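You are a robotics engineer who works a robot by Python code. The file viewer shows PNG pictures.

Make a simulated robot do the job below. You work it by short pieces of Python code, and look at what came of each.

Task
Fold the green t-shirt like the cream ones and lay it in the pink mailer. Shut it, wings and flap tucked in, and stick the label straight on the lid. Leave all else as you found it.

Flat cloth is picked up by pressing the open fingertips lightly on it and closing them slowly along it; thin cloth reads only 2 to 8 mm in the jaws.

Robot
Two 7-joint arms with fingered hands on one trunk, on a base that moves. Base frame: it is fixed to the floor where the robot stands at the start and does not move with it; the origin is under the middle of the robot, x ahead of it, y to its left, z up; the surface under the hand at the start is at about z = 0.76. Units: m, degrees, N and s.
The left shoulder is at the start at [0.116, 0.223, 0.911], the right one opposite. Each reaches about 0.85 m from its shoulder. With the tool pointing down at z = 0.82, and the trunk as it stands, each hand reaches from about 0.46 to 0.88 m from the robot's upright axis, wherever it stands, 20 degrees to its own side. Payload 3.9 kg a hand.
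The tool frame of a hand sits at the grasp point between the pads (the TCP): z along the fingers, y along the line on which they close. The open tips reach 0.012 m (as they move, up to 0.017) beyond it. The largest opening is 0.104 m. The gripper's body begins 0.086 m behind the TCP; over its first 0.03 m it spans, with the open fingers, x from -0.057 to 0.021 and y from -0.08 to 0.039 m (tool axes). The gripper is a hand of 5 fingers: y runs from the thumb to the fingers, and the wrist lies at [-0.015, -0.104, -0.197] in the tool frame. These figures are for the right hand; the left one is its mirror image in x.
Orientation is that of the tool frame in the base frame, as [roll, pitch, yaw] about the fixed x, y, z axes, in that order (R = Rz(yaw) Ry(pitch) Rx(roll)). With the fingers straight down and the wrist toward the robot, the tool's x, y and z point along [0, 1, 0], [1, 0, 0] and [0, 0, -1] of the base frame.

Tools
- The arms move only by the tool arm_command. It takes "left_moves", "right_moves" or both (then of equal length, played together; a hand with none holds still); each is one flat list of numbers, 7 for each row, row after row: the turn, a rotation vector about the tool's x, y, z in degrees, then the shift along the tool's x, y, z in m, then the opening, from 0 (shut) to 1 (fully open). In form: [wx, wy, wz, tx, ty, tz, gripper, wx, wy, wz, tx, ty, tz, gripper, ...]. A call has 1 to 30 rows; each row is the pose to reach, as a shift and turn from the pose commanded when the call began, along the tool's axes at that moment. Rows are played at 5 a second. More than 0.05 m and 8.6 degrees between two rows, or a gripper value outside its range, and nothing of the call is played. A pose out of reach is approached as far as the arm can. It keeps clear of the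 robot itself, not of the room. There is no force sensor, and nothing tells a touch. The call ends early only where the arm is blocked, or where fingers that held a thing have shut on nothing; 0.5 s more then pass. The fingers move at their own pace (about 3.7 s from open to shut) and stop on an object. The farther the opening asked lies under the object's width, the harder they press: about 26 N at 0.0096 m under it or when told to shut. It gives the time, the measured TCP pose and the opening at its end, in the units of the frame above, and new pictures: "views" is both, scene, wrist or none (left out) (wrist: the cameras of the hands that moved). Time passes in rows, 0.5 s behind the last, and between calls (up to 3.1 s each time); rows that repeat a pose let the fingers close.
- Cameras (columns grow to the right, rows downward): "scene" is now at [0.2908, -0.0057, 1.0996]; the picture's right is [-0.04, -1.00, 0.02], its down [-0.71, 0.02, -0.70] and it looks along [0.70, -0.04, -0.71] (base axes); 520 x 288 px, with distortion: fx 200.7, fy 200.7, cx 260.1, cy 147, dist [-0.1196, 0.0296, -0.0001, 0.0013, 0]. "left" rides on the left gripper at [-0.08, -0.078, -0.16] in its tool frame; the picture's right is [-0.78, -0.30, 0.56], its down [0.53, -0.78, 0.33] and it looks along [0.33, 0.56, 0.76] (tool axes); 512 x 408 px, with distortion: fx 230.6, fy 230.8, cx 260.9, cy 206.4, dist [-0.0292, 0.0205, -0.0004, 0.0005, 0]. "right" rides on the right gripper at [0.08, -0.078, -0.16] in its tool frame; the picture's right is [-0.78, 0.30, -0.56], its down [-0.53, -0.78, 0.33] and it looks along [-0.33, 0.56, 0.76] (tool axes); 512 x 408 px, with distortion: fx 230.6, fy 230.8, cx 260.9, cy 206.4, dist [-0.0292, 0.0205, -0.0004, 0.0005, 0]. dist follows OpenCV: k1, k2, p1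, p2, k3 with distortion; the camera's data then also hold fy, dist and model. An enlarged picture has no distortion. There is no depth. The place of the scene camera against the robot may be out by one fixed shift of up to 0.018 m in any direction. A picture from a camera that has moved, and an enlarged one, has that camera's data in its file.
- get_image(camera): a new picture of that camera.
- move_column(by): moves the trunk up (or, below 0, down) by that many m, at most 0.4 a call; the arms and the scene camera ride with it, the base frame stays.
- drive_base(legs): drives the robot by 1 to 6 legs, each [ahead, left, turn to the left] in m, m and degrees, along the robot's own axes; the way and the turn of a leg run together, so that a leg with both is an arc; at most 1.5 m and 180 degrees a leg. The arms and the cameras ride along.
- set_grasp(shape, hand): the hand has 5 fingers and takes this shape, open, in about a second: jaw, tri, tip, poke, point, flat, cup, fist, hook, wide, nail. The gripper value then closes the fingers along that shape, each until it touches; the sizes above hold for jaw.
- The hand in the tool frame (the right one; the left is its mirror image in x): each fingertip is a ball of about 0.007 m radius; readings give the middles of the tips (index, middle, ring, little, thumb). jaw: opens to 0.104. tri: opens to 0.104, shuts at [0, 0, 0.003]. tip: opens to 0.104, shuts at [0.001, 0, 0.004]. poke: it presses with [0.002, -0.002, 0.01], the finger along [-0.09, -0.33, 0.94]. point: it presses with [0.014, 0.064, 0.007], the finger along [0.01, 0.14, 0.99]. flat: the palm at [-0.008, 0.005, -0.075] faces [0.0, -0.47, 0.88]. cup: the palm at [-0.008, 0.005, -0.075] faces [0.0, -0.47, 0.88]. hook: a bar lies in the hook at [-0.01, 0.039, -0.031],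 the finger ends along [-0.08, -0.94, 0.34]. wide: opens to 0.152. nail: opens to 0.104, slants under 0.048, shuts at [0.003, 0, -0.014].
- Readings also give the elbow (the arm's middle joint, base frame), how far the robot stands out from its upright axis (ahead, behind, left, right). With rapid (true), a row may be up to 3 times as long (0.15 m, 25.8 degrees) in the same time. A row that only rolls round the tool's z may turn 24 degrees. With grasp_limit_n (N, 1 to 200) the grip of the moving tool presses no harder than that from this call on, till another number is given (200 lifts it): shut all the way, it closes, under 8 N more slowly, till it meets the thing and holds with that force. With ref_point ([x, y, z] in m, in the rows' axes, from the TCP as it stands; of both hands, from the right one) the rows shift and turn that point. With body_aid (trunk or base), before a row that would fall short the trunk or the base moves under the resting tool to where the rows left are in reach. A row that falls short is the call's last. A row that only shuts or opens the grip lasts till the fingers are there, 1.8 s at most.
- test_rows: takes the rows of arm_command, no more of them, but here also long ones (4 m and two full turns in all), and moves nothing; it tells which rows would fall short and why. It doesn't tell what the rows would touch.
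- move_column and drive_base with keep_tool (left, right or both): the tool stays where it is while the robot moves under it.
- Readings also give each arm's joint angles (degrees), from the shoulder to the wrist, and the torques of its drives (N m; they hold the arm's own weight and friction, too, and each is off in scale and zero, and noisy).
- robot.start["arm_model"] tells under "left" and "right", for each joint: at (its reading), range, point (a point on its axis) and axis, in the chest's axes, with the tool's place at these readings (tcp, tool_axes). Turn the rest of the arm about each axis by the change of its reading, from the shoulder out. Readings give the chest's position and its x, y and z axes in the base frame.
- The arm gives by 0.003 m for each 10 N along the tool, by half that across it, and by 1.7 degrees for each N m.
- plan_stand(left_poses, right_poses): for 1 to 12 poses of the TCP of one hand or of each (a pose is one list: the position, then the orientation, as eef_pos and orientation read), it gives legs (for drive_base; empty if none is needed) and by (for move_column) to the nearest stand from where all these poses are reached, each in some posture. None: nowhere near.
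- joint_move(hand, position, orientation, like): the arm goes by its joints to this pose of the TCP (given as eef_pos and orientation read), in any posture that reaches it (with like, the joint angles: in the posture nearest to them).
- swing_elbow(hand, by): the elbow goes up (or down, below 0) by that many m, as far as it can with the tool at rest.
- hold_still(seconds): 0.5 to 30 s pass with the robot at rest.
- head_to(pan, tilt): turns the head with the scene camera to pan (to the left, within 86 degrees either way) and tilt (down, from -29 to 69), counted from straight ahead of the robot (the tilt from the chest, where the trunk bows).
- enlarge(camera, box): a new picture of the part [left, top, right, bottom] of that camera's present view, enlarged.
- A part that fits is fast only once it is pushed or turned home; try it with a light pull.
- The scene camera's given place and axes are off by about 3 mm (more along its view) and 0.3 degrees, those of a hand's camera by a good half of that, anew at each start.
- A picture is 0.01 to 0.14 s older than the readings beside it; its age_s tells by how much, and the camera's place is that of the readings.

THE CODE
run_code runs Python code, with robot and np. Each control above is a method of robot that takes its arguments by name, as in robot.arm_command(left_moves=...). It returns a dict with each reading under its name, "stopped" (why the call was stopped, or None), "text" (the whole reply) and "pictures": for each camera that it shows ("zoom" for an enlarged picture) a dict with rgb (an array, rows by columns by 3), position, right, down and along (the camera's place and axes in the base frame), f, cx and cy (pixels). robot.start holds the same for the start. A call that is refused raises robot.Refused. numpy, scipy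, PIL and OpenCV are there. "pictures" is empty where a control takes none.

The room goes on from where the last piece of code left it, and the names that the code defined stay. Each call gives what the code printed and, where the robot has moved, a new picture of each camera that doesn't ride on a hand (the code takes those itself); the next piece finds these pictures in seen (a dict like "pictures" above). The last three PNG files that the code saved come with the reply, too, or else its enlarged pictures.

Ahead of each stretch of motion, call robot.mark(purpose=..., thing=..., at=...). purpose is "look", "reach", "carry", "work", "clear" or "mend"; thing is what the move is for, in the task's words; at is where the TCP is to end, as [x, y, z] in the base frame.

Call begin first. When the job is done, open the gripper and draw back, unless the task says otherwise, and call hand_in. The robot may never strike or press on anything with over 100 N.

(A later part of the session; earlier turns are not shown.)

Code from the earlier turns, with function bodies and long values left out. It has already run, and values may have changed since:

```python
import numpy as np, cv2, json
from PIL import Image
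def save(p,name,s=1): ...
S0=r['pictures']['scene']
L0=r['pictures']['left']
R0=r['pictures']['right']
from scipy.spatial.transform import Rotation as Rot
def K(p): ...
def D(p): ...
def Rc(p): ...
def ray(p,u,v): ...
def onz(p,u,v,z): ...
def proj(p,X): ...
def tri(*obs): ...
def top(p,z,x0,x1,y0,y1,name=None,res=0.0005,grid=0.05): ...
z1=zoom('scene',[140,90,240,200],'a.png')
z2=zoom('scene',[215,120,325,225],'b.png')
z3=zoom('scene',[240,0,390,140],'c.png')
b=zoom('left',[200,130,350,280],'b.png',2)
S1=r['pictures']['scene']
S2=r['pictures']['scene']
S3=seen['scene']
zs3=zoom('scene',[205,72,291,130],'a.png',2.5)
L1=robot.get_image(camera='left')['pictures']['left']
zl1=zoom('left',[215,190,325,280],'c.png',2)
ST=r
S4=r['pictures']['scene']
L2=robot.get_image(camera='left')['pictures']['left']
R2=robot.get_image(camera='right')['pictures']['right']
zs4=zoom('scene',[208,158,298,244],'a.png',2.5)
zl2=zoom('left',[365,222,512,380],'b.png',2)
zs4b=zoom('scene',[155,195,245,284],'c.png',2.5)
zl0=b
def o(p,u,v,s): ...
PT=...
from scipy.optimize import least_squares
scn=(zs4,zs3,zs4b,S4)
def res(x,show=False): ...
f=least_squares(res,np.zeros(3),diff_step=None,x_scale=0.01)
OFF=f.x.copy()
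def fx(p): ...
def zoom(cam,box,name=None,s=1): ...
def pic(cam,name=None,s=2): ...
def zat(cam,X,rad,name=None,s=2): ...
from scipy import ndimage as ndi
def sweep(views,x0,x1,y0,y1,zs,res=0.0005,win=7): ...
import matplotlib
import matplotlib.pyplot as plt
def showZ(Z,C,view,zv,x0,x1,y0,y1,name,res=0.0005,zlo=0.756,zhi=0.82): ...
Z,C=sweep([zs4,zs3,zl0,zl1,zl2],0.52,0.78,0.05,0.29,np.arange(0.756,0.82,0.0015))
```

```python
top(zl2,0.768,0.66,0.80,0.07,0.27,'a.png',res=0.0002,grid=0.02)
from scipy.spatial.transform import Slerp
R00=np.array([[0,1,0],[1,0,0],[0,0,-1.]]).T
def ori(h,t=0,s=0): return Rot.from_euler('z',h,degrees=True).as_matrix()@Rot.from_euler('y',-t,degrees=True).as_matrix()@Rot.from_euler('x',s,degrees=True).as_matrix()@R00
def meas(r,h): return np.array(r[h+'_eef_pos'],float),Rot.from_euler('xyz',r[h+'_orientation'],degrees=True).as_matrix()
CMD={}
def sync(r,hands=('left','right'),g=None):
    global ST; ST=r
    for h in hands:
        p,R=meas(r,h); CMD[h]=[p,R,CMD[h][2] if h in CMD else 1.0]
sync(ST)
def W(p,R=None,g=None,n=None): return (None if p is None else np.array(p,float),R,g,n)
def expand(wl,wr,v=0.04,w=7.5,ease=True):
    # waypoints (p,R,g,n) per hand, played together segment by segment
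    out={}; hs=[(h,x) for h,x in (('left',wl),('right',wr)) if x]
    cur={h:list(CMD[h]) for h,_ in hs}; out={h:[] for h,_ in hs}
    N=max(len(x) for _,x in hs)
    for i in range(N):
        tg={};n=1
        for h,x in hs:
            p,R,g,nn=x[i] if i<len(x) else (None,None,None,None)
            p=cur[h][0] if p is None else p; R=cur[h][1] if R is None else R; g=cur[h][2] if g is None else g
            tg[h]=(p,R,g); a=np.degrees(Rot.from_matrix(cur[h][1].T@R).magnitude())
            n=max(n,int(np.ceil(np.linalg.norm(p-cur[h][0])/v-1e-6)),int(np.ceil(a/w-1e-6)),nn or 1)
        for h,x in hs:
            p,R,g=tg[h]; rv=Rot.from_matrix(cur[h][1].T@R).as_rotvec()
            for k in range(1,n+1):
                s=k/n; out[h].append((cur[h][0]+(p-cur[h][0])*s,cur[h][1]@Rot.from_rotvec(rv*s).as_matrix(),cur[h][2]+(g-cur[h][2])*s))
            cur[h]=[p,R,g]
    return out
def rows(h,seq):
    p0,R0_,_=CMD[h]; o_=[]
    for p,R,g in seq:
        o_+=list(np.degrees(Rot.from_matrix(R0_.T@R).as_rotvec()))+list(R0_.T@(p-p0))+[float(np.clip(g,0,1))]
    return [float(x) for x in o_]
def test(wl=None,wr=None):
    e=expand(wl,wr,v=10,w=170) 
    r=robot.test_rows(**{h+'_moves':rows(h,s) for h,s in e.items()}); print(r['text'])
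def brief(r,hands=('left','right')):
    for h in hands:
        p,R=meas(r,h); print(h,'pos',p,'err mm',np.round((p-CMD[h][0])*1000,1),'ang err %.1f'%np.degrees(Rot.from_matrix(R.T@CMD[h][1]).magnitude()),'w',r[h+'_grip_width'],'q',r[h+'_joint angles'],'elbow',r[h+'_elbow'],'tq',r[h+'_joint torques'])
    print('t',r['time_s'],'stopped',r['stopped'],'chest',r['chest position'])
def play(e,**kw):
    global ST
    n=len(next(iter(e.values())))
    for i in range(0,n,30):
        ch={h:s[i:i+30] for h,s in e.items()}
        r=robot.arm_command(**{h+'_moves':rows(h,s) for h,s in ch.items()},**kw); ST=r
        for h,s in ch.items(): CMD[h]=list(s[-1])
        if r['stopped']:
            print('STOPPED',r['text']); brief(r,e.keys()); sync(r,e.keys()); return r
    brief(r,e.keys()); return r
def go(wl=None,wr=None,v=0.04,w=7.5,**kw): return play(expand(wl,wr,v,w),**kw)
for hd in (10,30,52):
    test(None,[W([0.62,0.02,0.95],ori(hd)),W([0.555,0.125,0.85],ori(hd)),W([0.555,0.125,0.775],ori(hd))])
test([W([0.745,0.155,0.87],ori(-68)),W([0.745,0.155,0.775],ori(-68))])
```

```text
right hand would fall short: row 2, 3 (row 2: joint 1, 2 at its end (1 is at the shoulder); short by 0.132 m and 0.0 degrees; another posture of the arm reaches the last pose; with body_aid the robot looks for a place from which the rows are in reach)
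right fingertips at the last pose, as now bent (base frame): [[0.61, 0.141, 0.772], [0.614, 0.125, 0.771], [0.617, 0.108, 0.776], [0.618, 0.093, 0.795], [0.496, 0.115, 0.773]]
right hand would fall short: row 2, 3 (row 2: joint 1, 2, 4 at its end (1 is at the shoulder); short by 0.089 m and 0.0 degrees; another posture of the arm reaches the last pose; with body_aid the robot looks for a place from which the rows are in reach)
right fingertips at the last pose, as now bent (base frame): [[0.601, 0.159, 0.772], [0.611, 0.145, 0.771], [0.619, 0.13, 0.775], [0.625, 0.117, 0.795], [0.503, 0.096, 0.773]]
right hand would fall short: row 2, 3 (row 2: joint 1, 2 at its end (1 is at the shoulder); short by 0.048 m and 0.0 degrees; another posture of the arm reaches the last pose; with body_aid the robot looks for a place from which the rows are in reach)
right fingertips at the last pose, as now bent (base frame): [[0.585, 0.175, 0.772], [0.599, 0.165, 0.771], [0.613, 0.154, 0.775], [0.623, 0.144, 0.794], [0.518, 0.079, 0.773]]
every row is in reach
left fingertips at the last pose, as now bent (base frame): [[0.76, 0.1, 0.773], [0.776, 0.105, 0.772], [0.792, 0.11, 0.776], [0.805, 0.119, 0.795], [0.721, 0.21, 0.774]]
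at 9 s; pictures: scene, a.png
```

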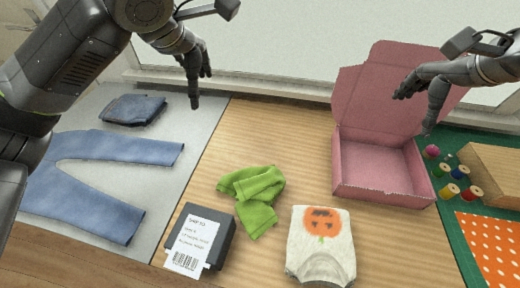

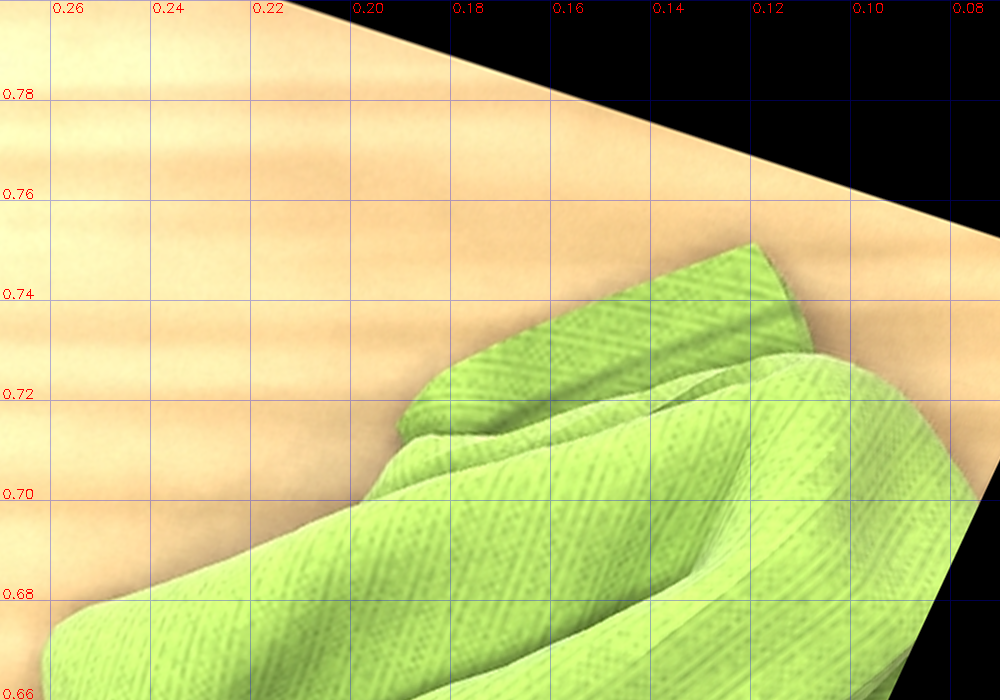

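```python
AM=robot.start['arm_model']
def chest(r=None):
    r=r or ST; return np.array(r['chest position']),np.array(r['chest axes']).T
def rod(a,t):
    Kx=np.array([[0,-a[2],a[1]],[a[2],0,-a[0]],[-a[1],a[0],0]]);return np.eye(3)+np.sin(t)*Kx+(1-np.cos(t))*Kx@Kx
AX={h:np.array(AM[h]['axis'])/np.linalg.norm(AM[h]['axis'],axis=1)[:,None] for h in AM}
def fk(h,q,ch=None):
    m=AM[h]; cp,cR=ch or chest(); R=cR.copy(); t=cp.copy(); pts=[];axs=[]
    for i in range(7):
        a=AX[h][i]; p=np.array(m['point'][i]); pts.append(R@p+t); axs.append(R@a)
        Ri=rod(a,np.radians(q[i]-m['at'][i])); t=t+R@(p-Ri@p); R=R@Ri
    return R@np.array(m['tcp'])+t,R@np.array(m['tool_axes']).T,np.array(pts),np.array(axs)
for h in ('left','right'):
    p,R,pts,_=fk(h,ST[h+'_joint angles']); print(h,p,ST[h+'_eef_pos'],pts[1],pts[3],pts[5])
def ik(h,p,R,q0,ch=None,it=60,lim=True):
    q=np.array(q0,float); rg=np.array(AM[h]['range'])
    for _ in range(it):
        pp,RR,pts,axs=fk(h,q,ch); e=np.r_[p-pp,0.3*Rot.from_matrix(R@RR.T).as_rotvec()]
        if np.linalg.norm(e)<2e-4: break
        J=np.vstack([np.cross(axs,pp-pts).T,0.3*axs.T]); dq=J.T@np.linalg.solve(J@J.T+1e-4*np.eye(6),e)
        dq*=min(1,0.3/(np.abs(dq).max()+1e-9)); q+=np.degrees(dq)
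        if lim: q=np.clip(q,rg[:,0]+1,rg[:,1]-1)
    return q,np.linalg.norm(e)
def iks(h,p,R,n=60,ch=None,show=6):
    rg=np.array(AM[h]['range']); rs=np.random.RandomState(0); out=[]
    for _ in range(n):
        q,e=ik(h,np.array(p),R,rs.uniform(rg[:,0],rg[:,1]),ch)
        if e<1e-3: out.append((min((q-rg[:,0]).min(),(rg[:,1]-q).min()),q,fk(h,q,ch)[2][3]))
    out.sort(key=lambda x:-x[0])
    for m,q,el in out[:show]: print('  margin %.0f'%m,np.round(q),'elbow',np.round(el,2))
    if not out: print('  none')
    return out
for p,hd in (([0.555,0.125,0.775],30),([0.555,0.125,0.775],55),([0.66,0.06,0.775],40),([0.61,0.285,0.775],60),([0.9,0.1,0.775],20)):
    print(p,hd); iks('right',p,ori(hd))
```

```text
left [0.7179 0.285  1.0328] [0.7204, 0.2854, 1.0308] [0.2293 0.2612 1.0804] [0.4651 0.4895 1.0762] [0.6134 0.2749 1.2303]
right [ 0.7683 -0.152   1.0164] [0.7708, -0.1523, 1.0146] [ 0.3362 -0.1719  1.0804] [ 0.4634 -0.4079  1.2699] [ 0.6701 -0.1937  1.213 ]
[0.555, 0.125, 0.775] 30
  margin 11 [   6.  -10.  -42.  133.  -23. -102.   12.] elbow [ 0.33 -0.1   0.76]
  margin 11 [  80.   19. -101.  133.   30.  -95.   98.] elbow [ 0.65 -0.19  0.98]
  margin 11 [ 109.    7. -124.  133.   40.  -76.  125.] elbow [ 0.66 -0.12  1.13]
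  margin 11 [  88.   17. -108.  133. -146.   91.  -75.] elbow [ 0.66 -0.17  1.02]
  margin 11 [ 106.    9. -122.  133. -141.   78.  -58.] elbow [ 0.66 -0.13  1.12]
  margin 11 [  10.   -6.  -45.  133.  -19. -104.   18.] elbow [ 0.35 -0.12  0.76]
[0.555, 0.125, 0.775] 55
  margin 11 [   8.  -10.  -32.  133.   -2. -102.  -12.] elbow [ 0.34 -0.1   0.76]
  margin 11 [  12.   -3.  -36.  133.    4. -102.   -3.] elbow [ 0.37 -0.13  0.76]
  margin 11 [  12.   -4.  -36.  133.    3. -102.   -4.] elbow [ 0.37 -0.13  0.76]
  margin 11 [ 33.  18. -55. 133.  20. -96.  29.] elbow [ 0.5  -0.22  0.8 ]
  margin 11 [ 31.  16. -52. 133.  18. -97.  25.] elbow [ 0.49 -0.21  0.79]
  margin 11 [  15.    1.  -39.  133.    6. -102.    3.] elbow [ 0.39 -0.15  0.76]
[0.66, 0.06, 0.775] 40
  margin 17 [ 23.  12. -27. 127.  16. -98.  11.] elbow [ 0.45 -0.2   0.78]
  margin 16 [ 27.  18. -32. 128.  20. -96.  19.] elbow [ 0.48 -0.23  0.79]
  margin 16 [ 46.  36. -56. 128.  30. -84.  43.] elbow [ 0.55 -0.3   0.87]
  margin 16 [ 49.  38. -59. 128.  31. -83.  45.] elbow [ 0.56 -0.31  0.89]
  margin 16 [ 40.  32. -48. 128.  28. -88.  36.] elbow [ 0.53 -0.29  0.85]
  margin 16 [  58.   41.  -70.  128. -146.   78. -128.] elbow [ 0.58 -0.32  0.92]
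[0.61, 0.285, 0.775] 60
  margin 28 [ 70.   5. -82.  98.  38. -72.  46.] elbow [ 0.62 -0.11  0.93]
  margin 26 [  94.    3. -106.   98. -131.   54. -114.] elbow [ 0.65 -0.09  1.05]
  margin 24 [ 100.    1. -112.   98.   51.  -49.   72.] elbow [ 0.65 -0.08  1.09]
  margin 24 [ 56.   1. -67.  98.  28. -81.  32.] elbow [ 0.58 -0.1   0.87]
  margin 22 [ 53.  -1. -64.  98.  26. -83.  28.] elbow [ 0.56 -0.09  0.86]
  margin 22 [ 104.   -1. -116.   98. -128.   45. -104.] elbow [ 0.65 -0.07  1.11]
[0.9, 0.1, 0.775] 20
  margin 46 [ 88.  23. -94.  73.  54. -55.  56.] elbow [ 0.66 -0.21  1.03]
  margin 46 [ 82.  23. -85.  73.  49. -60.  52.] elbow [ 0.65 -0.21  1.  ]
  margin 43 [ 70.  20. -63.  73.  37. -68.  42.] elbow [ 0.63 -0.2   0.95]
  margin 43 [ 69.  20. -61.  73.  35. -69.  40.] elbow [ 0.63 -0.19  0.94]
  margin 39 [ 64.  16. -51.  73.  30. -72.  35.] elbow [ 0.62 -0.18  0.92]
  margin 34 [  99.   21. -113.   73. -117.   46. -116.] elbow [ 0.66 -0.19  1.08]
at 9 s; pictures: none, as the robot has not moved
```

```python
GA=np.array([0.556,0.132]); GB=np.array([0.734,0.149])
robot.mark(purpose="reach",thing="green t-shirt sleeves",at=[0.556,0.132,0.81])
def eul(R): return [float(x) for x in Rot.from_matrix(R).as_euler('xyz',degrees=True)]
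ph=np.array([0.575,0.10,0.92]); q,e=ik('right',ph,ori(40),[75,20,-95,130,30,-92,85]); print(q,e)
r=robot.joint_move(hand='right',position=list(map(float,ph)),orientation=eul(ori(40)),like=[float(x) for x in q]); sync(r); brief(r)
wl=[W([0.745,0.19,0.92],ori(-45),0.7),W([*GB,0.825],ori(-71),0.58)]
wr=[W([*GA,0.87],ori(40),0.6),W([*GA,0.815],ori(40),0.45)]
test(wl,wr)
```

```text
[ 90.224   27.5604 -74.4409 139.0488  57.9606 -97.2469  78.3543] 9.926410926509711e-05
left pos [0.7202 0.2865 1.0303] err mm [0. 0. 0.] ang err 0.0 w 0.1037 q [94.5, 33.4, -57.9, 105.9, 60.0, -104.6, 59.1] elbow [0.465, 0.491, 1.077] tq [13.93, 0.07, 6.89, 0.65, -0.63, 0.43, 0.07]
right pos [0.575  0.0997 0.9202] err mm [0. 0. 0.] ang err 0.0 w 0.1037 q [91.0, 27.6, -74.6, 139.5, 58.6, -97.4, 79.3] elbow [0.659, -0.231, 1.052] tq [13.63, -0.16, 5.35, -0.66, -0.94, 0.18, 0.13]
t 13.4 stopped None chest [0.2471, 0.0364, 1.0851]
every row is in reach
left fingertips at the last pose, as now bent (base frame): [[0.746, 0.092, 0.823], [0.762, 0.097, 0.822], [0.779, 0.101, 0.826], [0.792, 0.109, 0.845], [0.714, 0.205, 0.824]]
right fingertips at the last pose, as now bent (base frame): [[0.597, 0.174, 0.812], [0.608, 0.162, 0.811], [0.619, 0.149, 0.815], [0.627, 0.136, 0.834], [0.511, 0.094, 0.813]]
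at 13 s; pictures: scene
```

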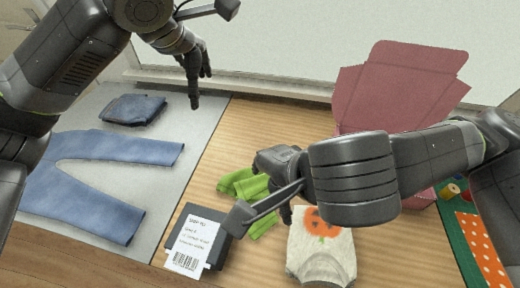

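```python
r=go(wl,wr); print(r['left_fingertips'],r['right_fingertips'])
L3=pic('left','a.png');R3=pic('right','b.png');S5=pic('scene','c.png',3)
```

```text
left pos [0.7336 0.149  0.8258] err mm [-0.4  0.   0.8] ang err 0.3 w 0.0614 q [72.6, 22.4, -63.0, 86.7, 83.4, -71.9, -29.7] elbow [0.481, 0.435, 0.959] tq [15.51, 0.24, 7.44, 3.54, 0.32, 0.63, 0.12]
right pos [0.5564 0.132  0.8149] err mm [ 0.4  0.  -0.1] ang err 0.3 w 0.0467 q [80.2, 21.5, -91.5, 135.6, 36.0, -93.1, 83.9] elbow [0.651, -0.199, 0.988] tq [13.32, 0.27, 5.66, 1.97, -0.84, 0.15, 0.1]
t 16.9 stopped None chest [0.2473, 0.0362, 1.0849]
[[-0.0061, 0.0366, 0.0037], [0.0108, 0.0385, 0.0041], [0.0264, 0.0378, 0.0003], [0.0433, 0.0404, -0.0125], [-0.0003, -0.0378, 0.0033]] [[0.0057, 0.0297, 0.0041], [-0.0111, 0.0302, 0.0035], [-0.0274, 0.0312, -0.0009], [-0.0433, 0.0337, -0.0124], [-0.0007, -0.0307, 0.0027]]
at 17 s; pictures: scene, a.png, b.png, c.png
```

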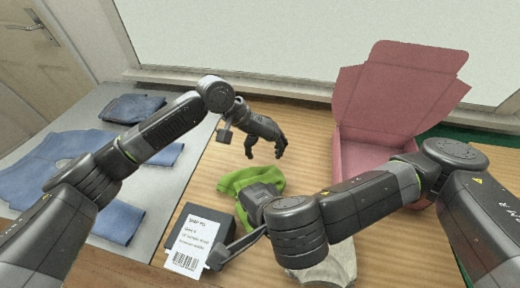

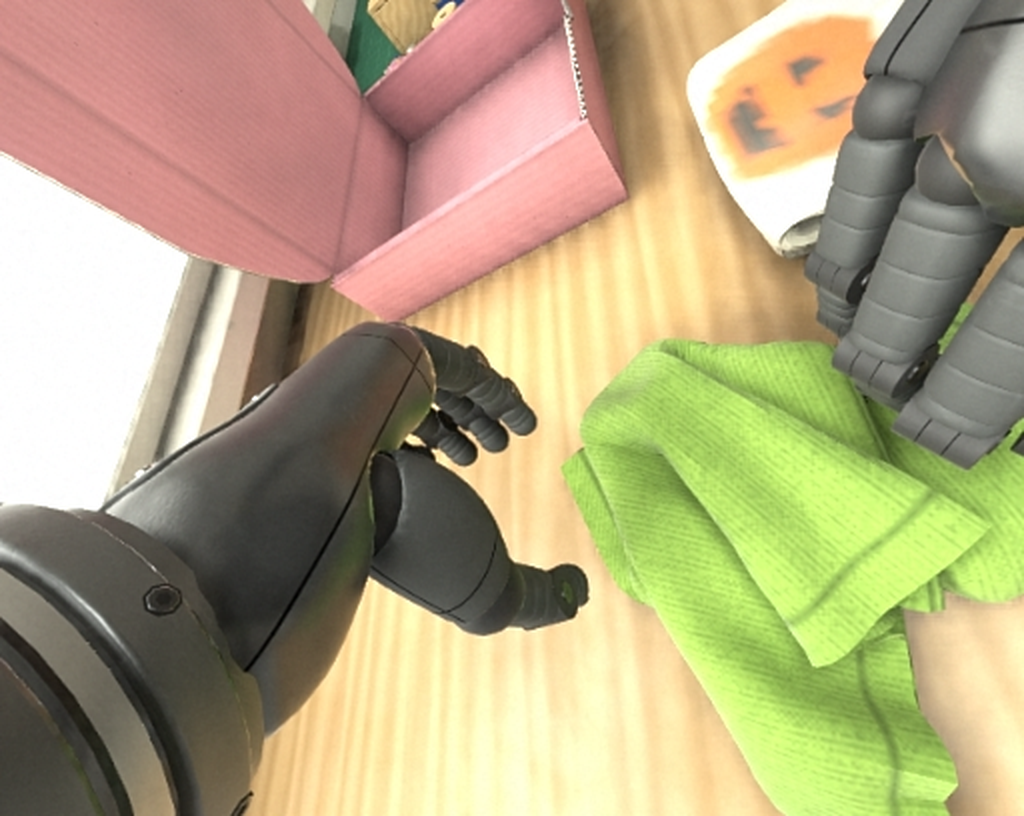

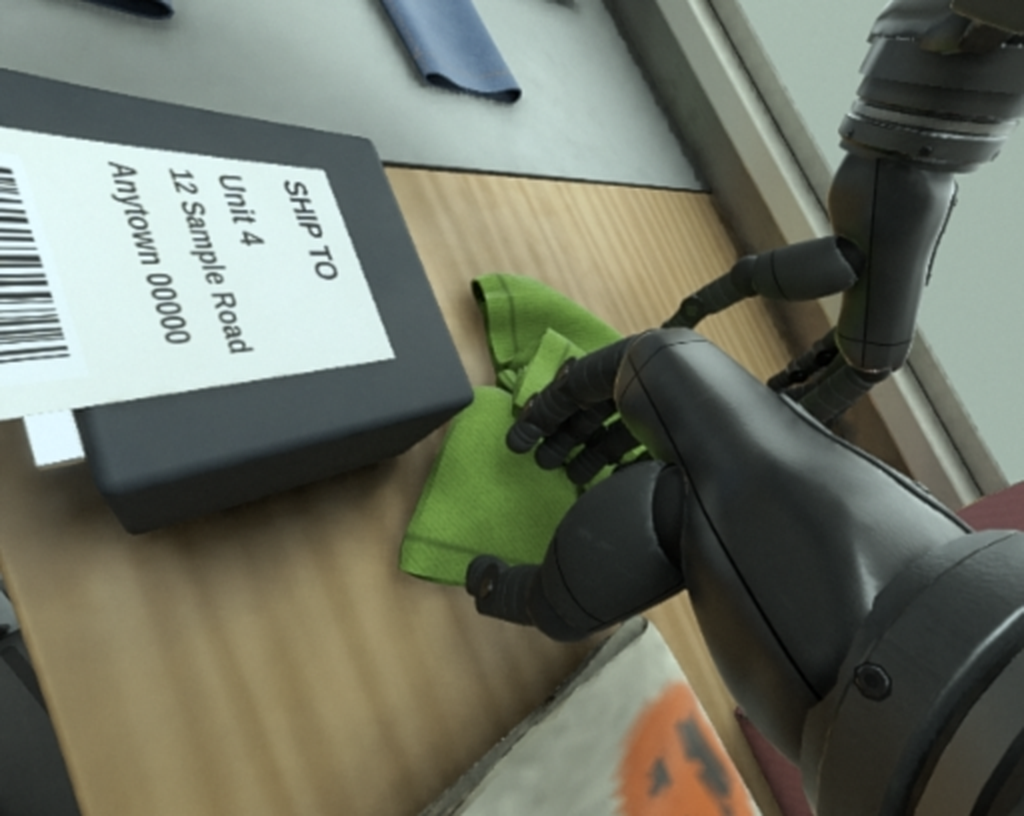

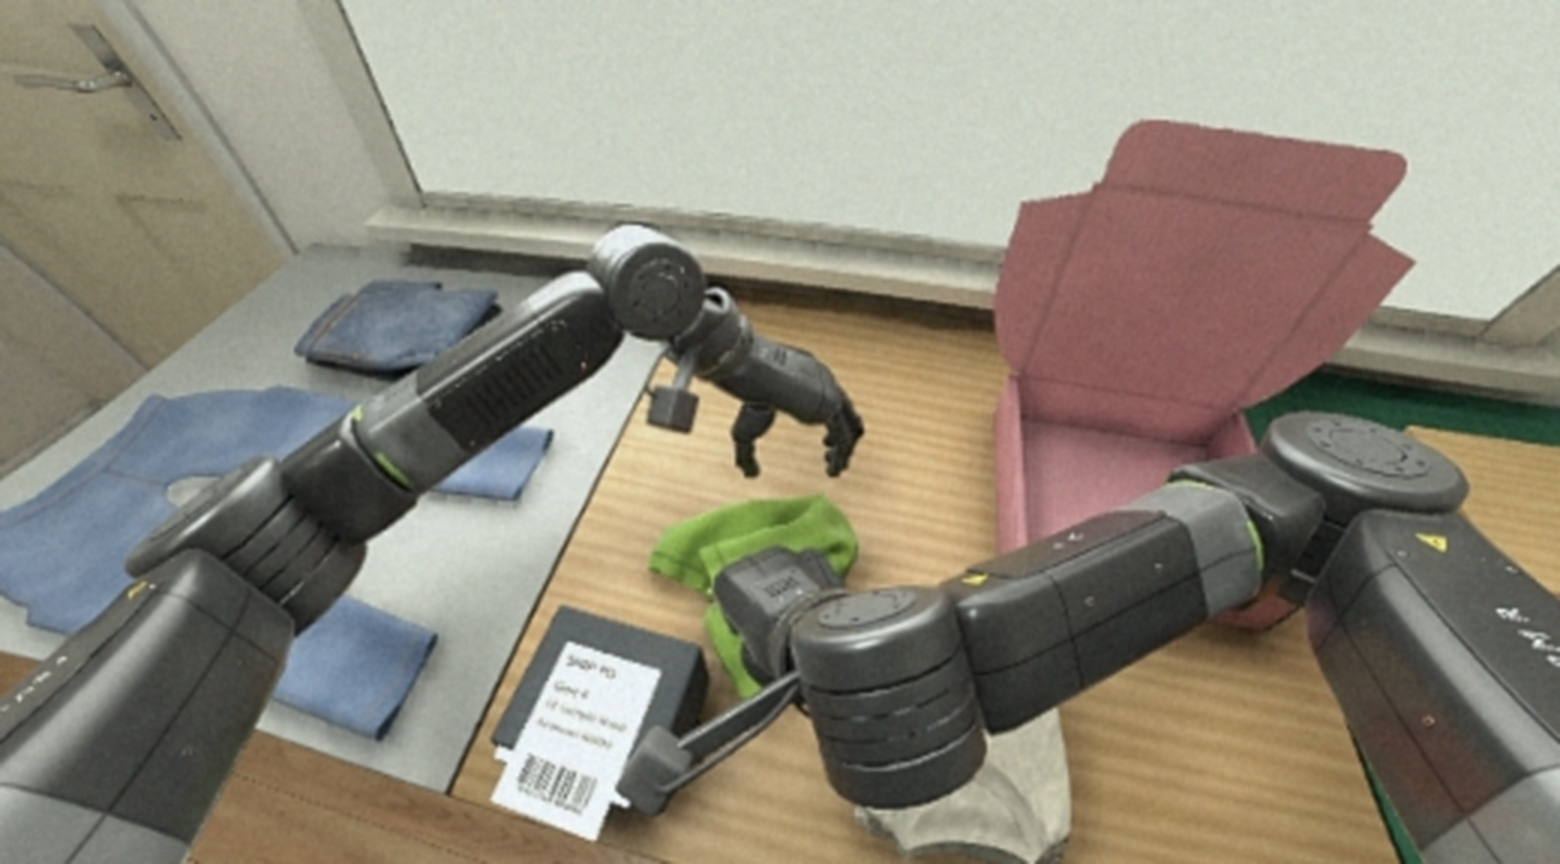

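```python
def ncc_z(pa,pb,x0,x1,y0,y1,zs=np.arange(0.752,0.770,0.0005)):
    out=[]
    for z in zs:
        hs=[]
        for p in (pa,pb):
            g=top(p,z,x0,x1,y0,y1,res=0.0005,grid=0).astype(np.float32)[...,2]
            h=ndi.gaussian_filter(g,2)-ndi.gaussian_filter(g,12); h=h[8:-8,8:-8]; hs.append((h-h.mean())/h.std())
        out.append((hs[0]*hs[1]).mean())
    i=int(np.argmax(out)); return round(zs[i],4),round(float(out[i]),2)
print(ncc_z(L3,L0,0.76,0.84,-0.02,0.06), ncc_z(L3,R2,0.76,0.84,-0.02,0.06), ncc_z(L3,L1,0.76,0.84,-0.02,0.06))
print(ncc_z(R3,L2,0.60,0.70,0.29,0.345), ncc_z(R3,zs4,0.60,0.70,0.29,0.345),ncc_z(R0,R2,0.65,0.68,-0.25,-0.13))
print(ncc_z(L3,zs4,0.66,0.74,-0.02,0.05),ncc_z(L3,L0,0.66,0.74,-0.02,0.05),ncc_z(R3,zs4b,0.44,0.51,0.07,0.14),ncc_z(R3,L0,0.44,0.51,0.07,0.14))
print(tri(o(L3,628,198,2),o(L0,773,198,2),o(L1,792,299,2),o(R0,236,75,2)), tri(o(R3,400,569,2),o(zl0,793,768,2),o(zs4,654,687,2.5)))
print('label',tri(o(R3,395,357,2),o(zs4,380,543,2.5),o(zs3,377,476,2.5)),tri(o(R3,324,169,2),o(zs4,120,465,2.5),o(zs3,72,434,2.5)))
```

```text
(np.float64(0.7645), 0.27) (np.float64(0.76), 0.21) (np.float64(0.77), 0.22)
(np.float64(0.7555), 0.88) (np.float64(0.7525), 0.84) (np.float64(0.763), 0.87)
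(np.float64(0.7615), 0.95) (np.float64(0.7625), 0.97) (np.float64(0.77), 0.6) (np.float64(0.752), 0.25)
(array([ 0.6897, -0.0574,  0.7641]), [0.0016, 0.001, 0.0013, 0.0013]) (array([0.5205, 0.1236, 0.7654]), [0.0019, 0.0011, 0.0009])
label (array([0.5206, 0.196 , 0.8341]), [0.0009, 0.0009, 0.0005]) (array([0.523 , 0.2725, 0.8342]), [0.0008, 0.0007, 0.0007])
at 17 s; pictures: none, as the robot has not moved
```

```python
robot.mark(purpose="reach",thing="green t-shirt sleeves",at=[0.556,0.132,0.773])
r=go([W([*GB,0.785],n=2),W([*GB,0.7735],n=3)],[W([*GA,0.785],n=2),W([*GA,0.7735],n=3)])
print(r['left_fingertips'],r['right_fingertips'])
zat('left',[*GB,0.765],0.06,'a.png');zat('right',[*GA,0.765],0.06,'b.png');
```

```text
left pos [0.7325 0.1493 0.775 ] err mm [-1.5  0.3  1.5] ang err 0.3 w 0.0614 q [67.8, 22.2, -64.5, 84.5, 80.9, -67.9, -33.3] elbow [0.47, 0.431, 0.935] tq [14.57, -0.19, 7.06, 3.57, 0.31, 0.7, 0.04]
right pos [0.5563 0.1327 0.7747] err mm [0.3 0.7 1.2] ang err 0.4 w 0.0467 q [75.6, 22.2, -96.2, 132.9, 28.2, -89.8, 83.7] elbow [0.642, -0.205, 0.963] tq [11.51, 0.43, 4.29, 2.24, -0.4, 0.13, 0.16]
t 18.3 stopped None chest [0.247, 0.0361, 1.085]
[[-0.0061, 0.0366, 0.0037], [0.0108, 0.0385, 0.0041], [0.0264, 0.0378, 0.0003], [0.0433, 0.0404, -0.0125], [-0.0003, -0.0378, 0.0033]] [[0.0057, 0.0297, 0.0041], [-0.0111, 0.0302, 0.0035], [-0.0274, 0.0312, -0.0009], [-0.0433, 0.0337, -0.0124], [-0.0007, -0.0307, 0.0027]]
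at 18 s; pictures: scene, a.png, b.png
```

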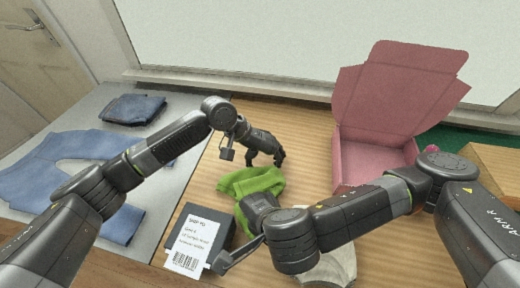

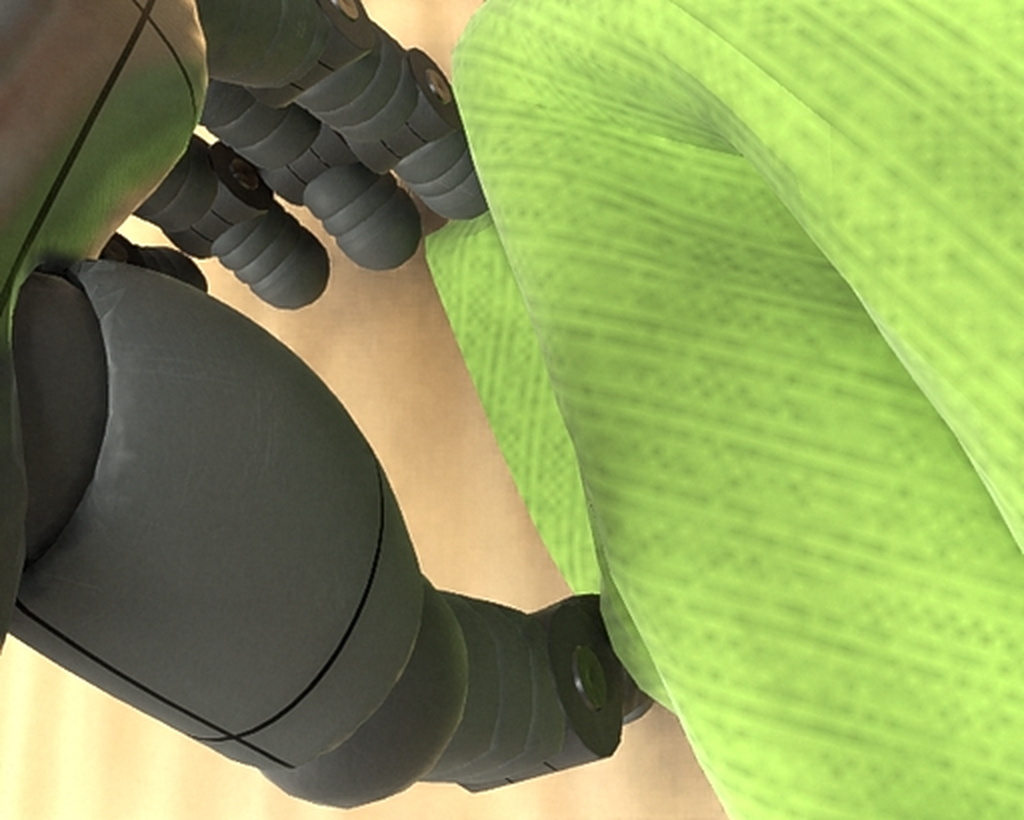

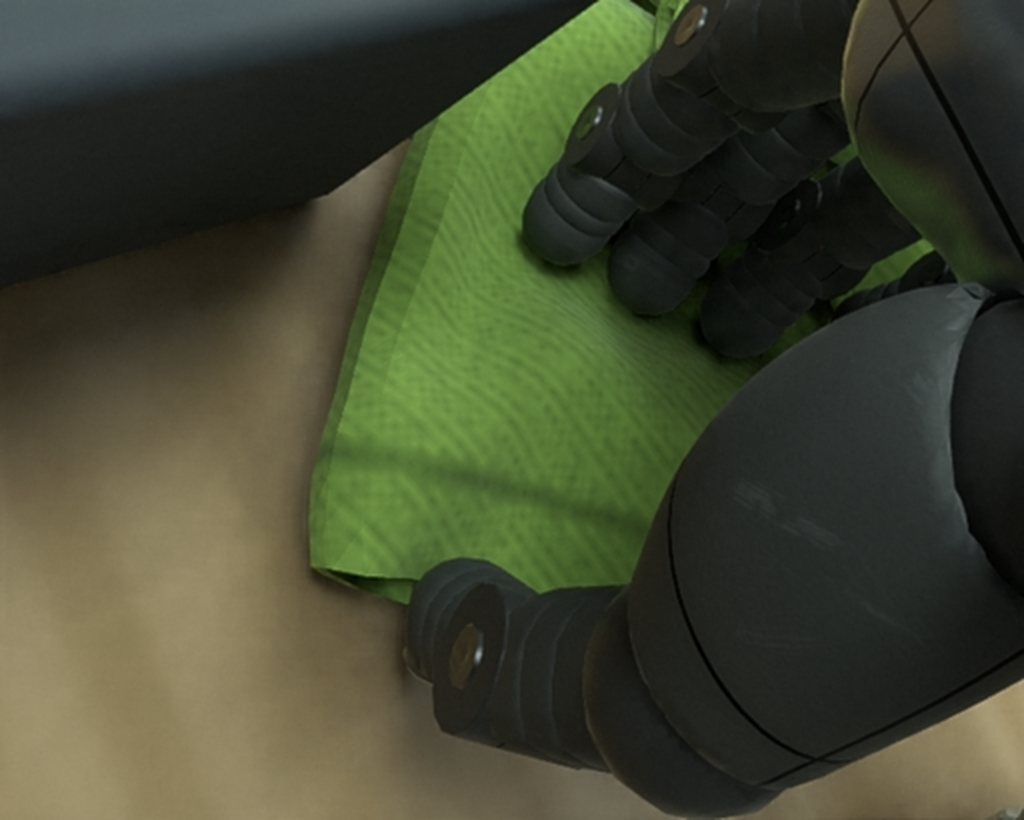

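```python
robot.mark(purpose="work",thing="green t-shirt sleeves",at=[0.556,0.132,0.772])
r=go([W([GB[0]-0.001,GB[1],0.7715],n=1),W(None,g=0,n=12),W(None,n=2)],[W([*GA,0.7715],n=1),W(None,g=0,n=12),W(None,n=2)])
print(r['left_fingertips'],r['right_fingertips'])
zat('left',[*GB,0.765],0.06,'a.png');zat('right',[*GA,0.765],0.06,'b.png');
```

```text
left pos [0.7321 0.1494 0.7726] err mm [-0.9  0.4  1.1] ang err 0.3 w 0.0053 q [67.5, 22.2, -64.5, 84.5, 80.7, -67.7, -33.4] elbow [0.47, 0.431, 0.933] tq [14.85, -0.37, 7.04, 3.81, 0.3, 0.6, 0.05]
right pos [0.5569 0.1331 0.7733] err mm [0.9 1.1 1.8] ang err 0.6 w 0.0071 q [75.5, 22.2, -96.4, 132.8, 27.9, -89.5, 83.5] elbow [0.642, -0.205, 0.962] tq [10.89, 0.51, 3.64, 1.92, 0.06, 0.18, 0.18]
t 23.1 stopped None chest [0.2471, 0.0362, 1.085]
[[-0.0087, 0.0143, 0.0055], [0.0106, 0.0054, 0.0017], [0.0272, 0.007, 0.0], [0.0421, 0.0089, -0.0114], [-0.001, 0.0048, -0.0032]] [[0.0082, 0.0117, 0.0042], [-0.0099, 0.0109, 0.0025], [-0.0274, 0.0073, 0.0006], [-0.0422, 0.0091, -0.0125], [0.002, 0.0005, -0.0011]]
at 24 s; pictures: scene, a.png, b.png
```

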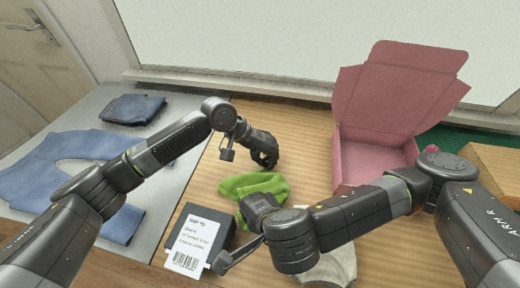

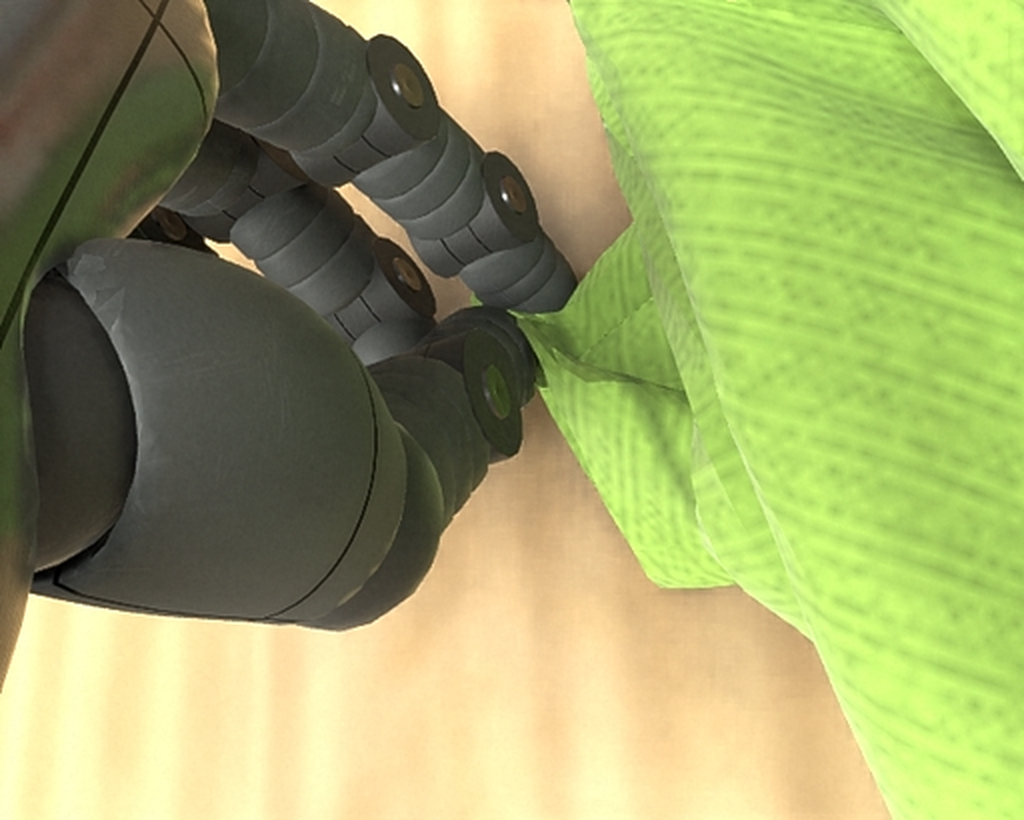

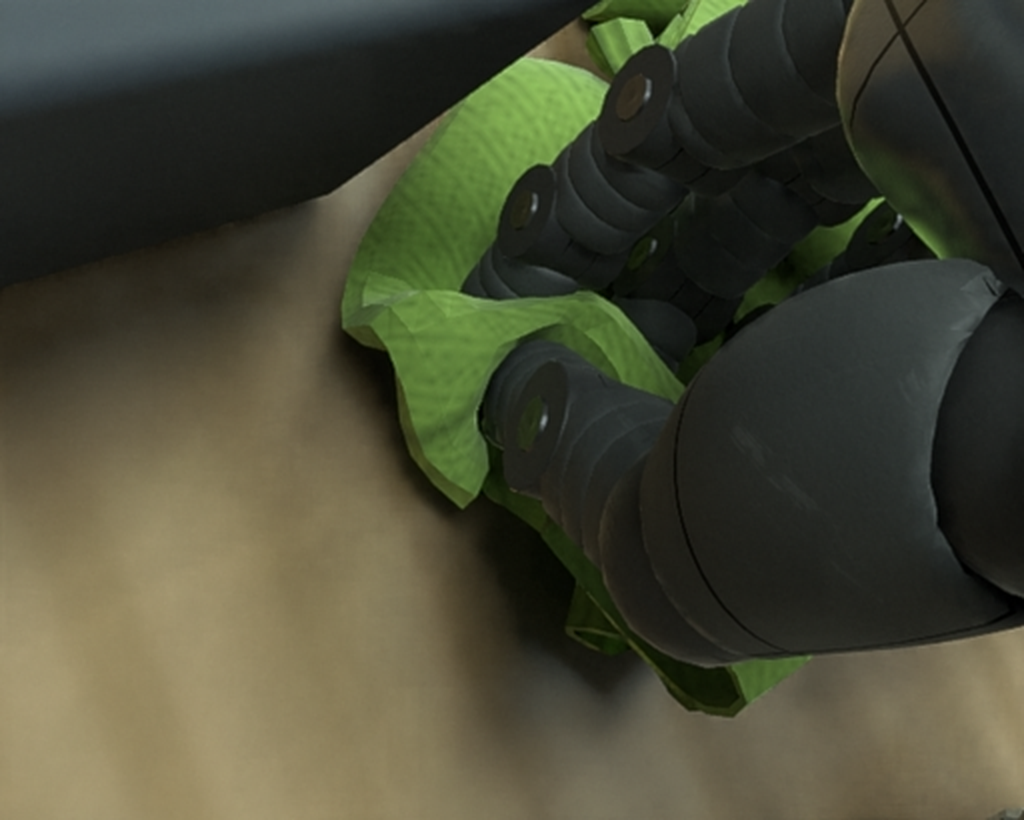

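```python
robot.mark(purpose="carry",thing="green t-shirt",at=[0.70,0.07,1.02])
wl=[W([0.745,0.16,0.80],n=2),W([0.76,0.21,0.88],ori(-58,3)),W([0.74,0.32,1.02],ori(-30,18))]
wr=[W([0.56,0.128,0.80],n=2),W([0.59,0.11,0.88],ori(45,3)),W([0.69,0.07,1.02],ori(50,18))]
test(wl,wr)
r=go(wl,wr,v=0.03)
S6=pic('scene','a.png',3);pic('left','b.png');pic('right','c.png');
```

```text
every row is in reach
left fingertips at the last pose, as now bent (base frame): [[0.75, 0.309, 1.021], [0.75, 0.326, 1.021], [0.757, 0.341, 1.023], [0.762, 0.355, 1.035], [0.744, 0.319, 1.026]]
right fingertips at the last pose, as now bent (base frame): [[0.692, 0.085, 1.02], [0.706, 0.071, 1.021], [0.715, 0.057, 1.022], [0.725, 0.046, 1.034], [0.69, 0.071, 1.021]]
STOPPED time_s: 27.7
left_eef_pos: [0.739, 0.3196, 1.0214]
left_orientation: [161.9, 0.1, 59.9]
left_grip_width: 0.0
left_shape: jaw
left_fingertips: [[-0.0102, 0.0102, 0.0038], [0.0122, 0.002, 0.0035], [0.0274, 0.0028, 0.0004], [0.0433, 0.005, -0.0119], [-0.0002, 0.0005, 0.0024]]
left_joint angles: [77.8, 48.8, -44.5, 104.8, 79.6, -67.4, 4.6]
left_joint torques: [12.35, 1.81, 7.33, 1.66, -0.09, 1.01, 0.07]
left_elbow: [0.385, 0.544, 1.018]
right_eef_pos: [0.69, 0.0707, 1.0204]
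right_orientation: [161.8, -0.1, 140.3]
right_grip_width: 0.0035
right_shape: jaw
right_fingertips: [[0.0025, 0.0119, 0.0045], [-0.0118, 0.0097, 0.0036], [-0.0286, 0.004, -0.0001], [-0.0427, 0.0076, -0.012], [-0.0016, -0.0001, -0.0007]]
right_joint angles: [97.3, 50.7, -68.2, 131.2, 64.6, -67.2, 48.7]
right_joint torques: [12.52, 0.25, 6.41, -1.62, -0.83, 0.78, 0.11]
right_elbow: [0.611, -0.353, 1.087]
left joints allow a turn about the tool's z of: [160.0, -170.0]
right joints allow a turn about the tool's z of: [120.0, -210.0]
trunk travel left (down, up): [-0.202, 0.19]
robot x, y, heading: [0.2358, 0.0376, 14.1]
stands out: [0.6, 0.41, 0.54, 0.54]
chest position: [0.247, 0.0363, 1.0849]
chest axes: [[0.9625, 0.2375, -0.1309], [-0.2396, 0.9709, -0.0002], [0.127, 0.0316, 0.9914]]
head pan, tilt: [0.0, 42.0]
stopped in row 12 (left hand): the held thing left the tool; the commanded pose is now the measured one
left pos [0.739  0.3196 1.0214] err mm [-1.  -0.4  1.4] ang err 0.2 w 0.0 q [77.8, 48.8, -44.5, 104.8, 79.6, -67.4, 4.6] elbow [0.385, 0.544, 1.018] tq [12.35, 1.81, 7.33, 1.66, -0.09, 1.01, 0.07]
right pos [0.69   0.0707 1.0204] err mm [0.  0.7 0.4] ang err 0.4 w 0.0035 q [97.3, 50.7, -68.2, 131.2, 64.6, -67.2, 48.7] elbow [0.611, -0.353, 1.087] tq [12.52, 0.25, 6.41, -1.62, -0.83, 0.78, 0.11]
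t 27.7 stopped stopped in row 12 (left hand): the held thing left the tool; the commanded pose is now the measured one chest [0.247, 0.0363, 1.0849]
at 28 s; pictures: scene, a.png, b.png, c.png
```

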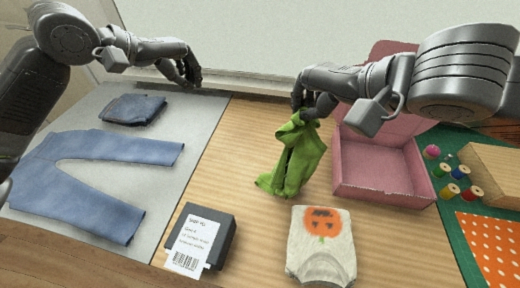

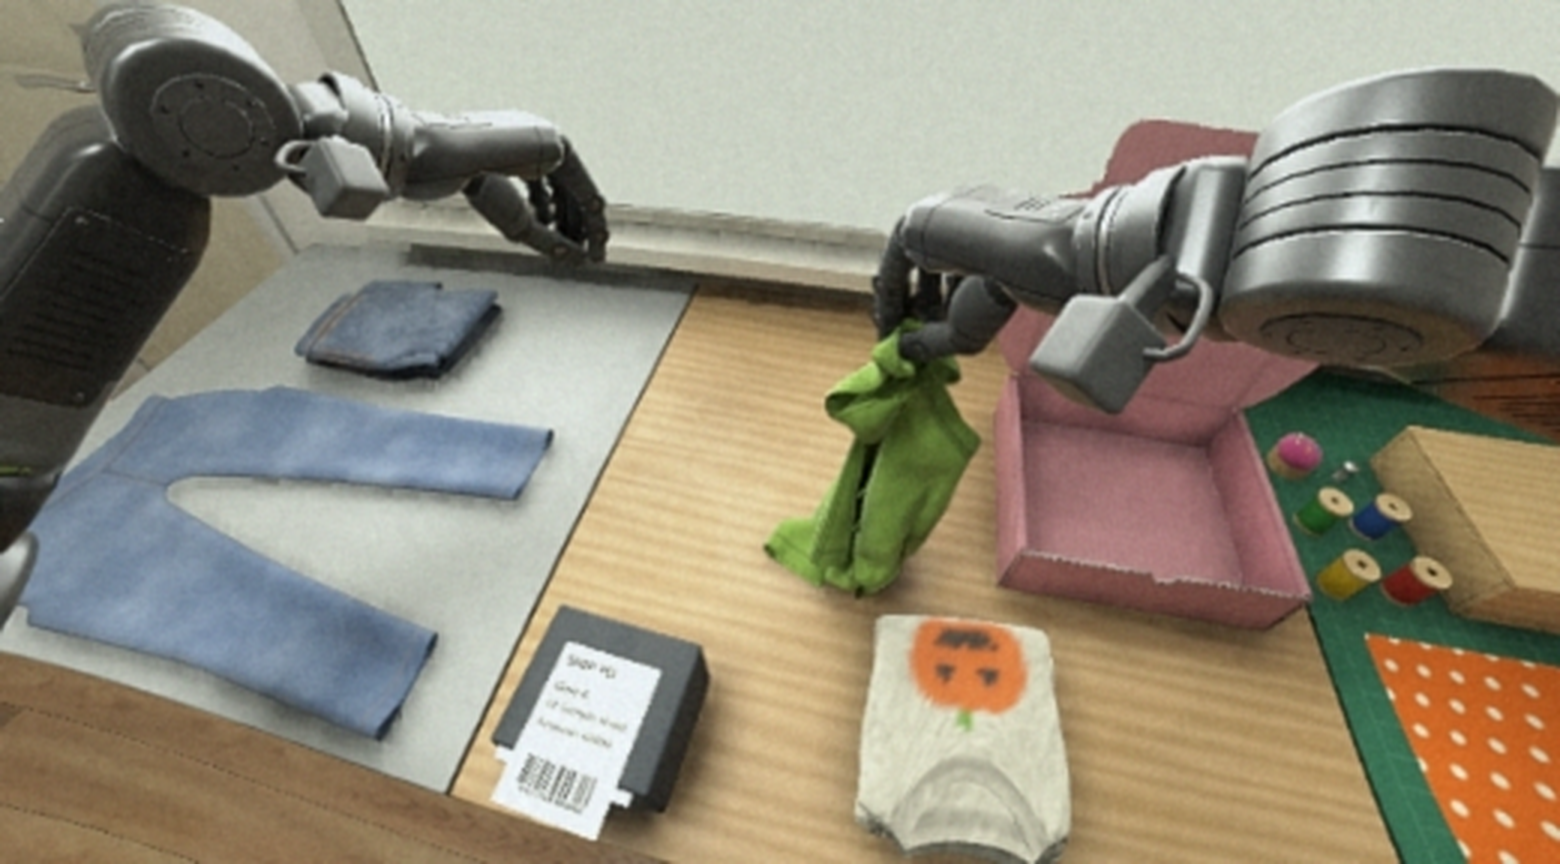

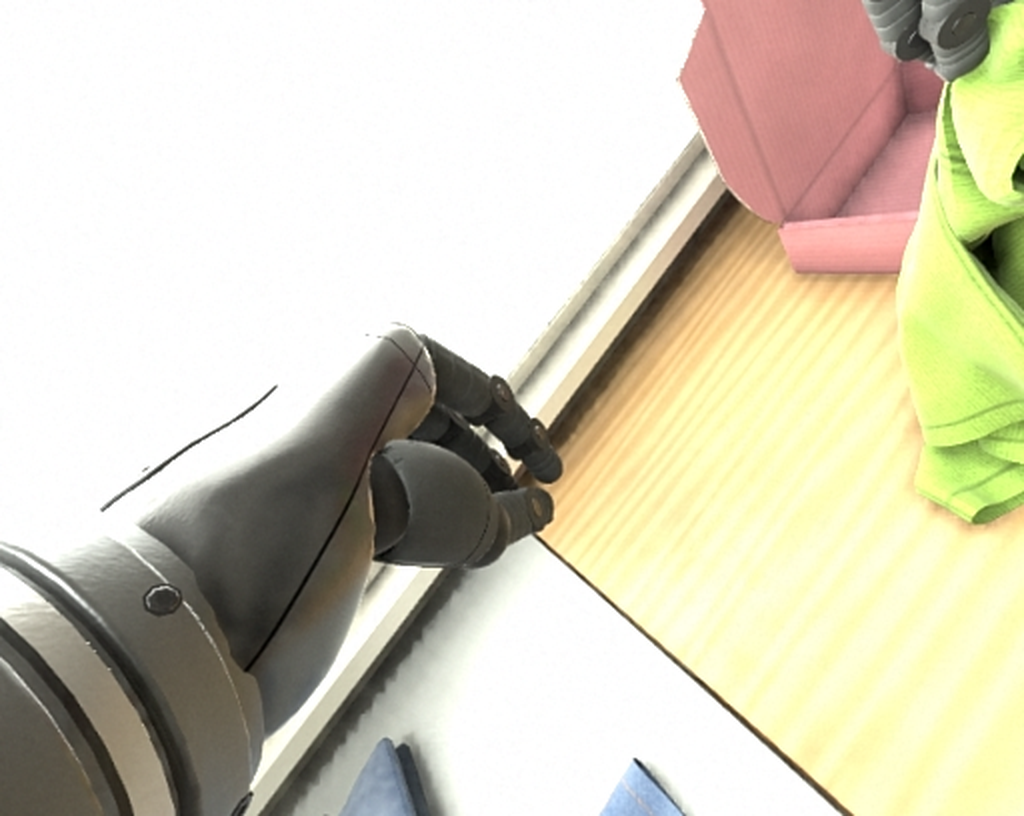

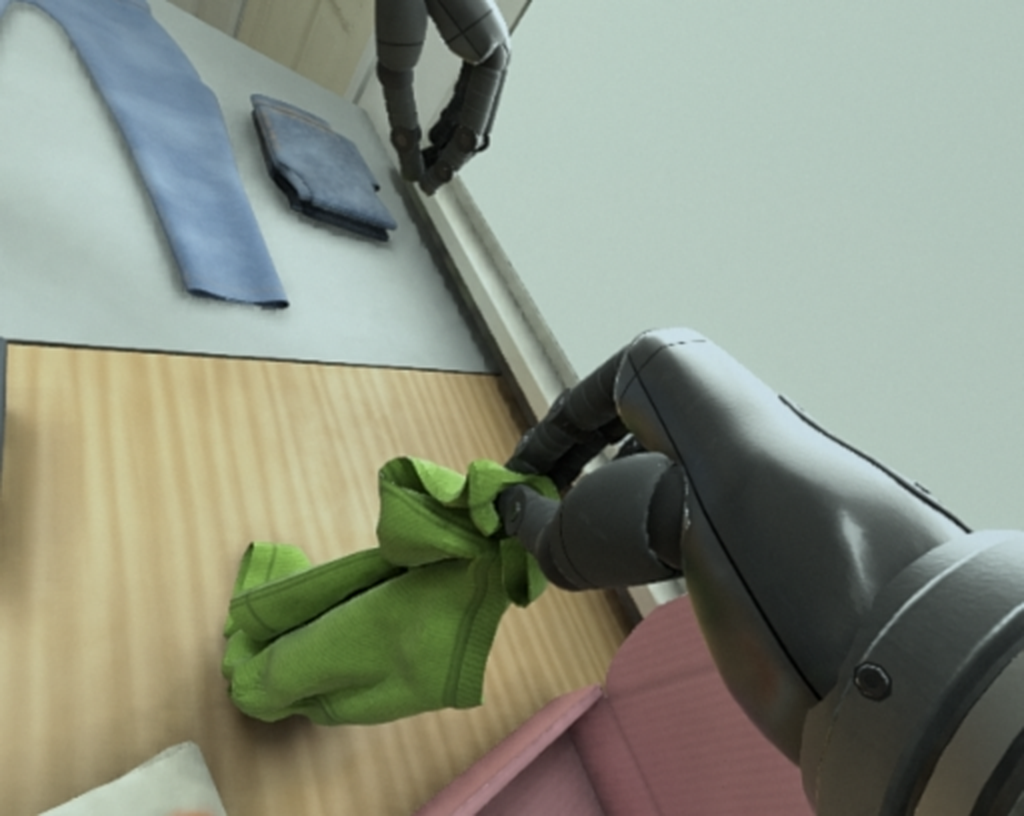

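```python
zA=zoom('scene',[235,100,345,205],'a.png',2.5)
zB=zoom('left',[400,0,512,280],'b.png',2)
zC=zoom('right',[100,215,290,375],'c.png',2)
```

```text
at 28 s; pictures: a.png, b.png, c.png
```

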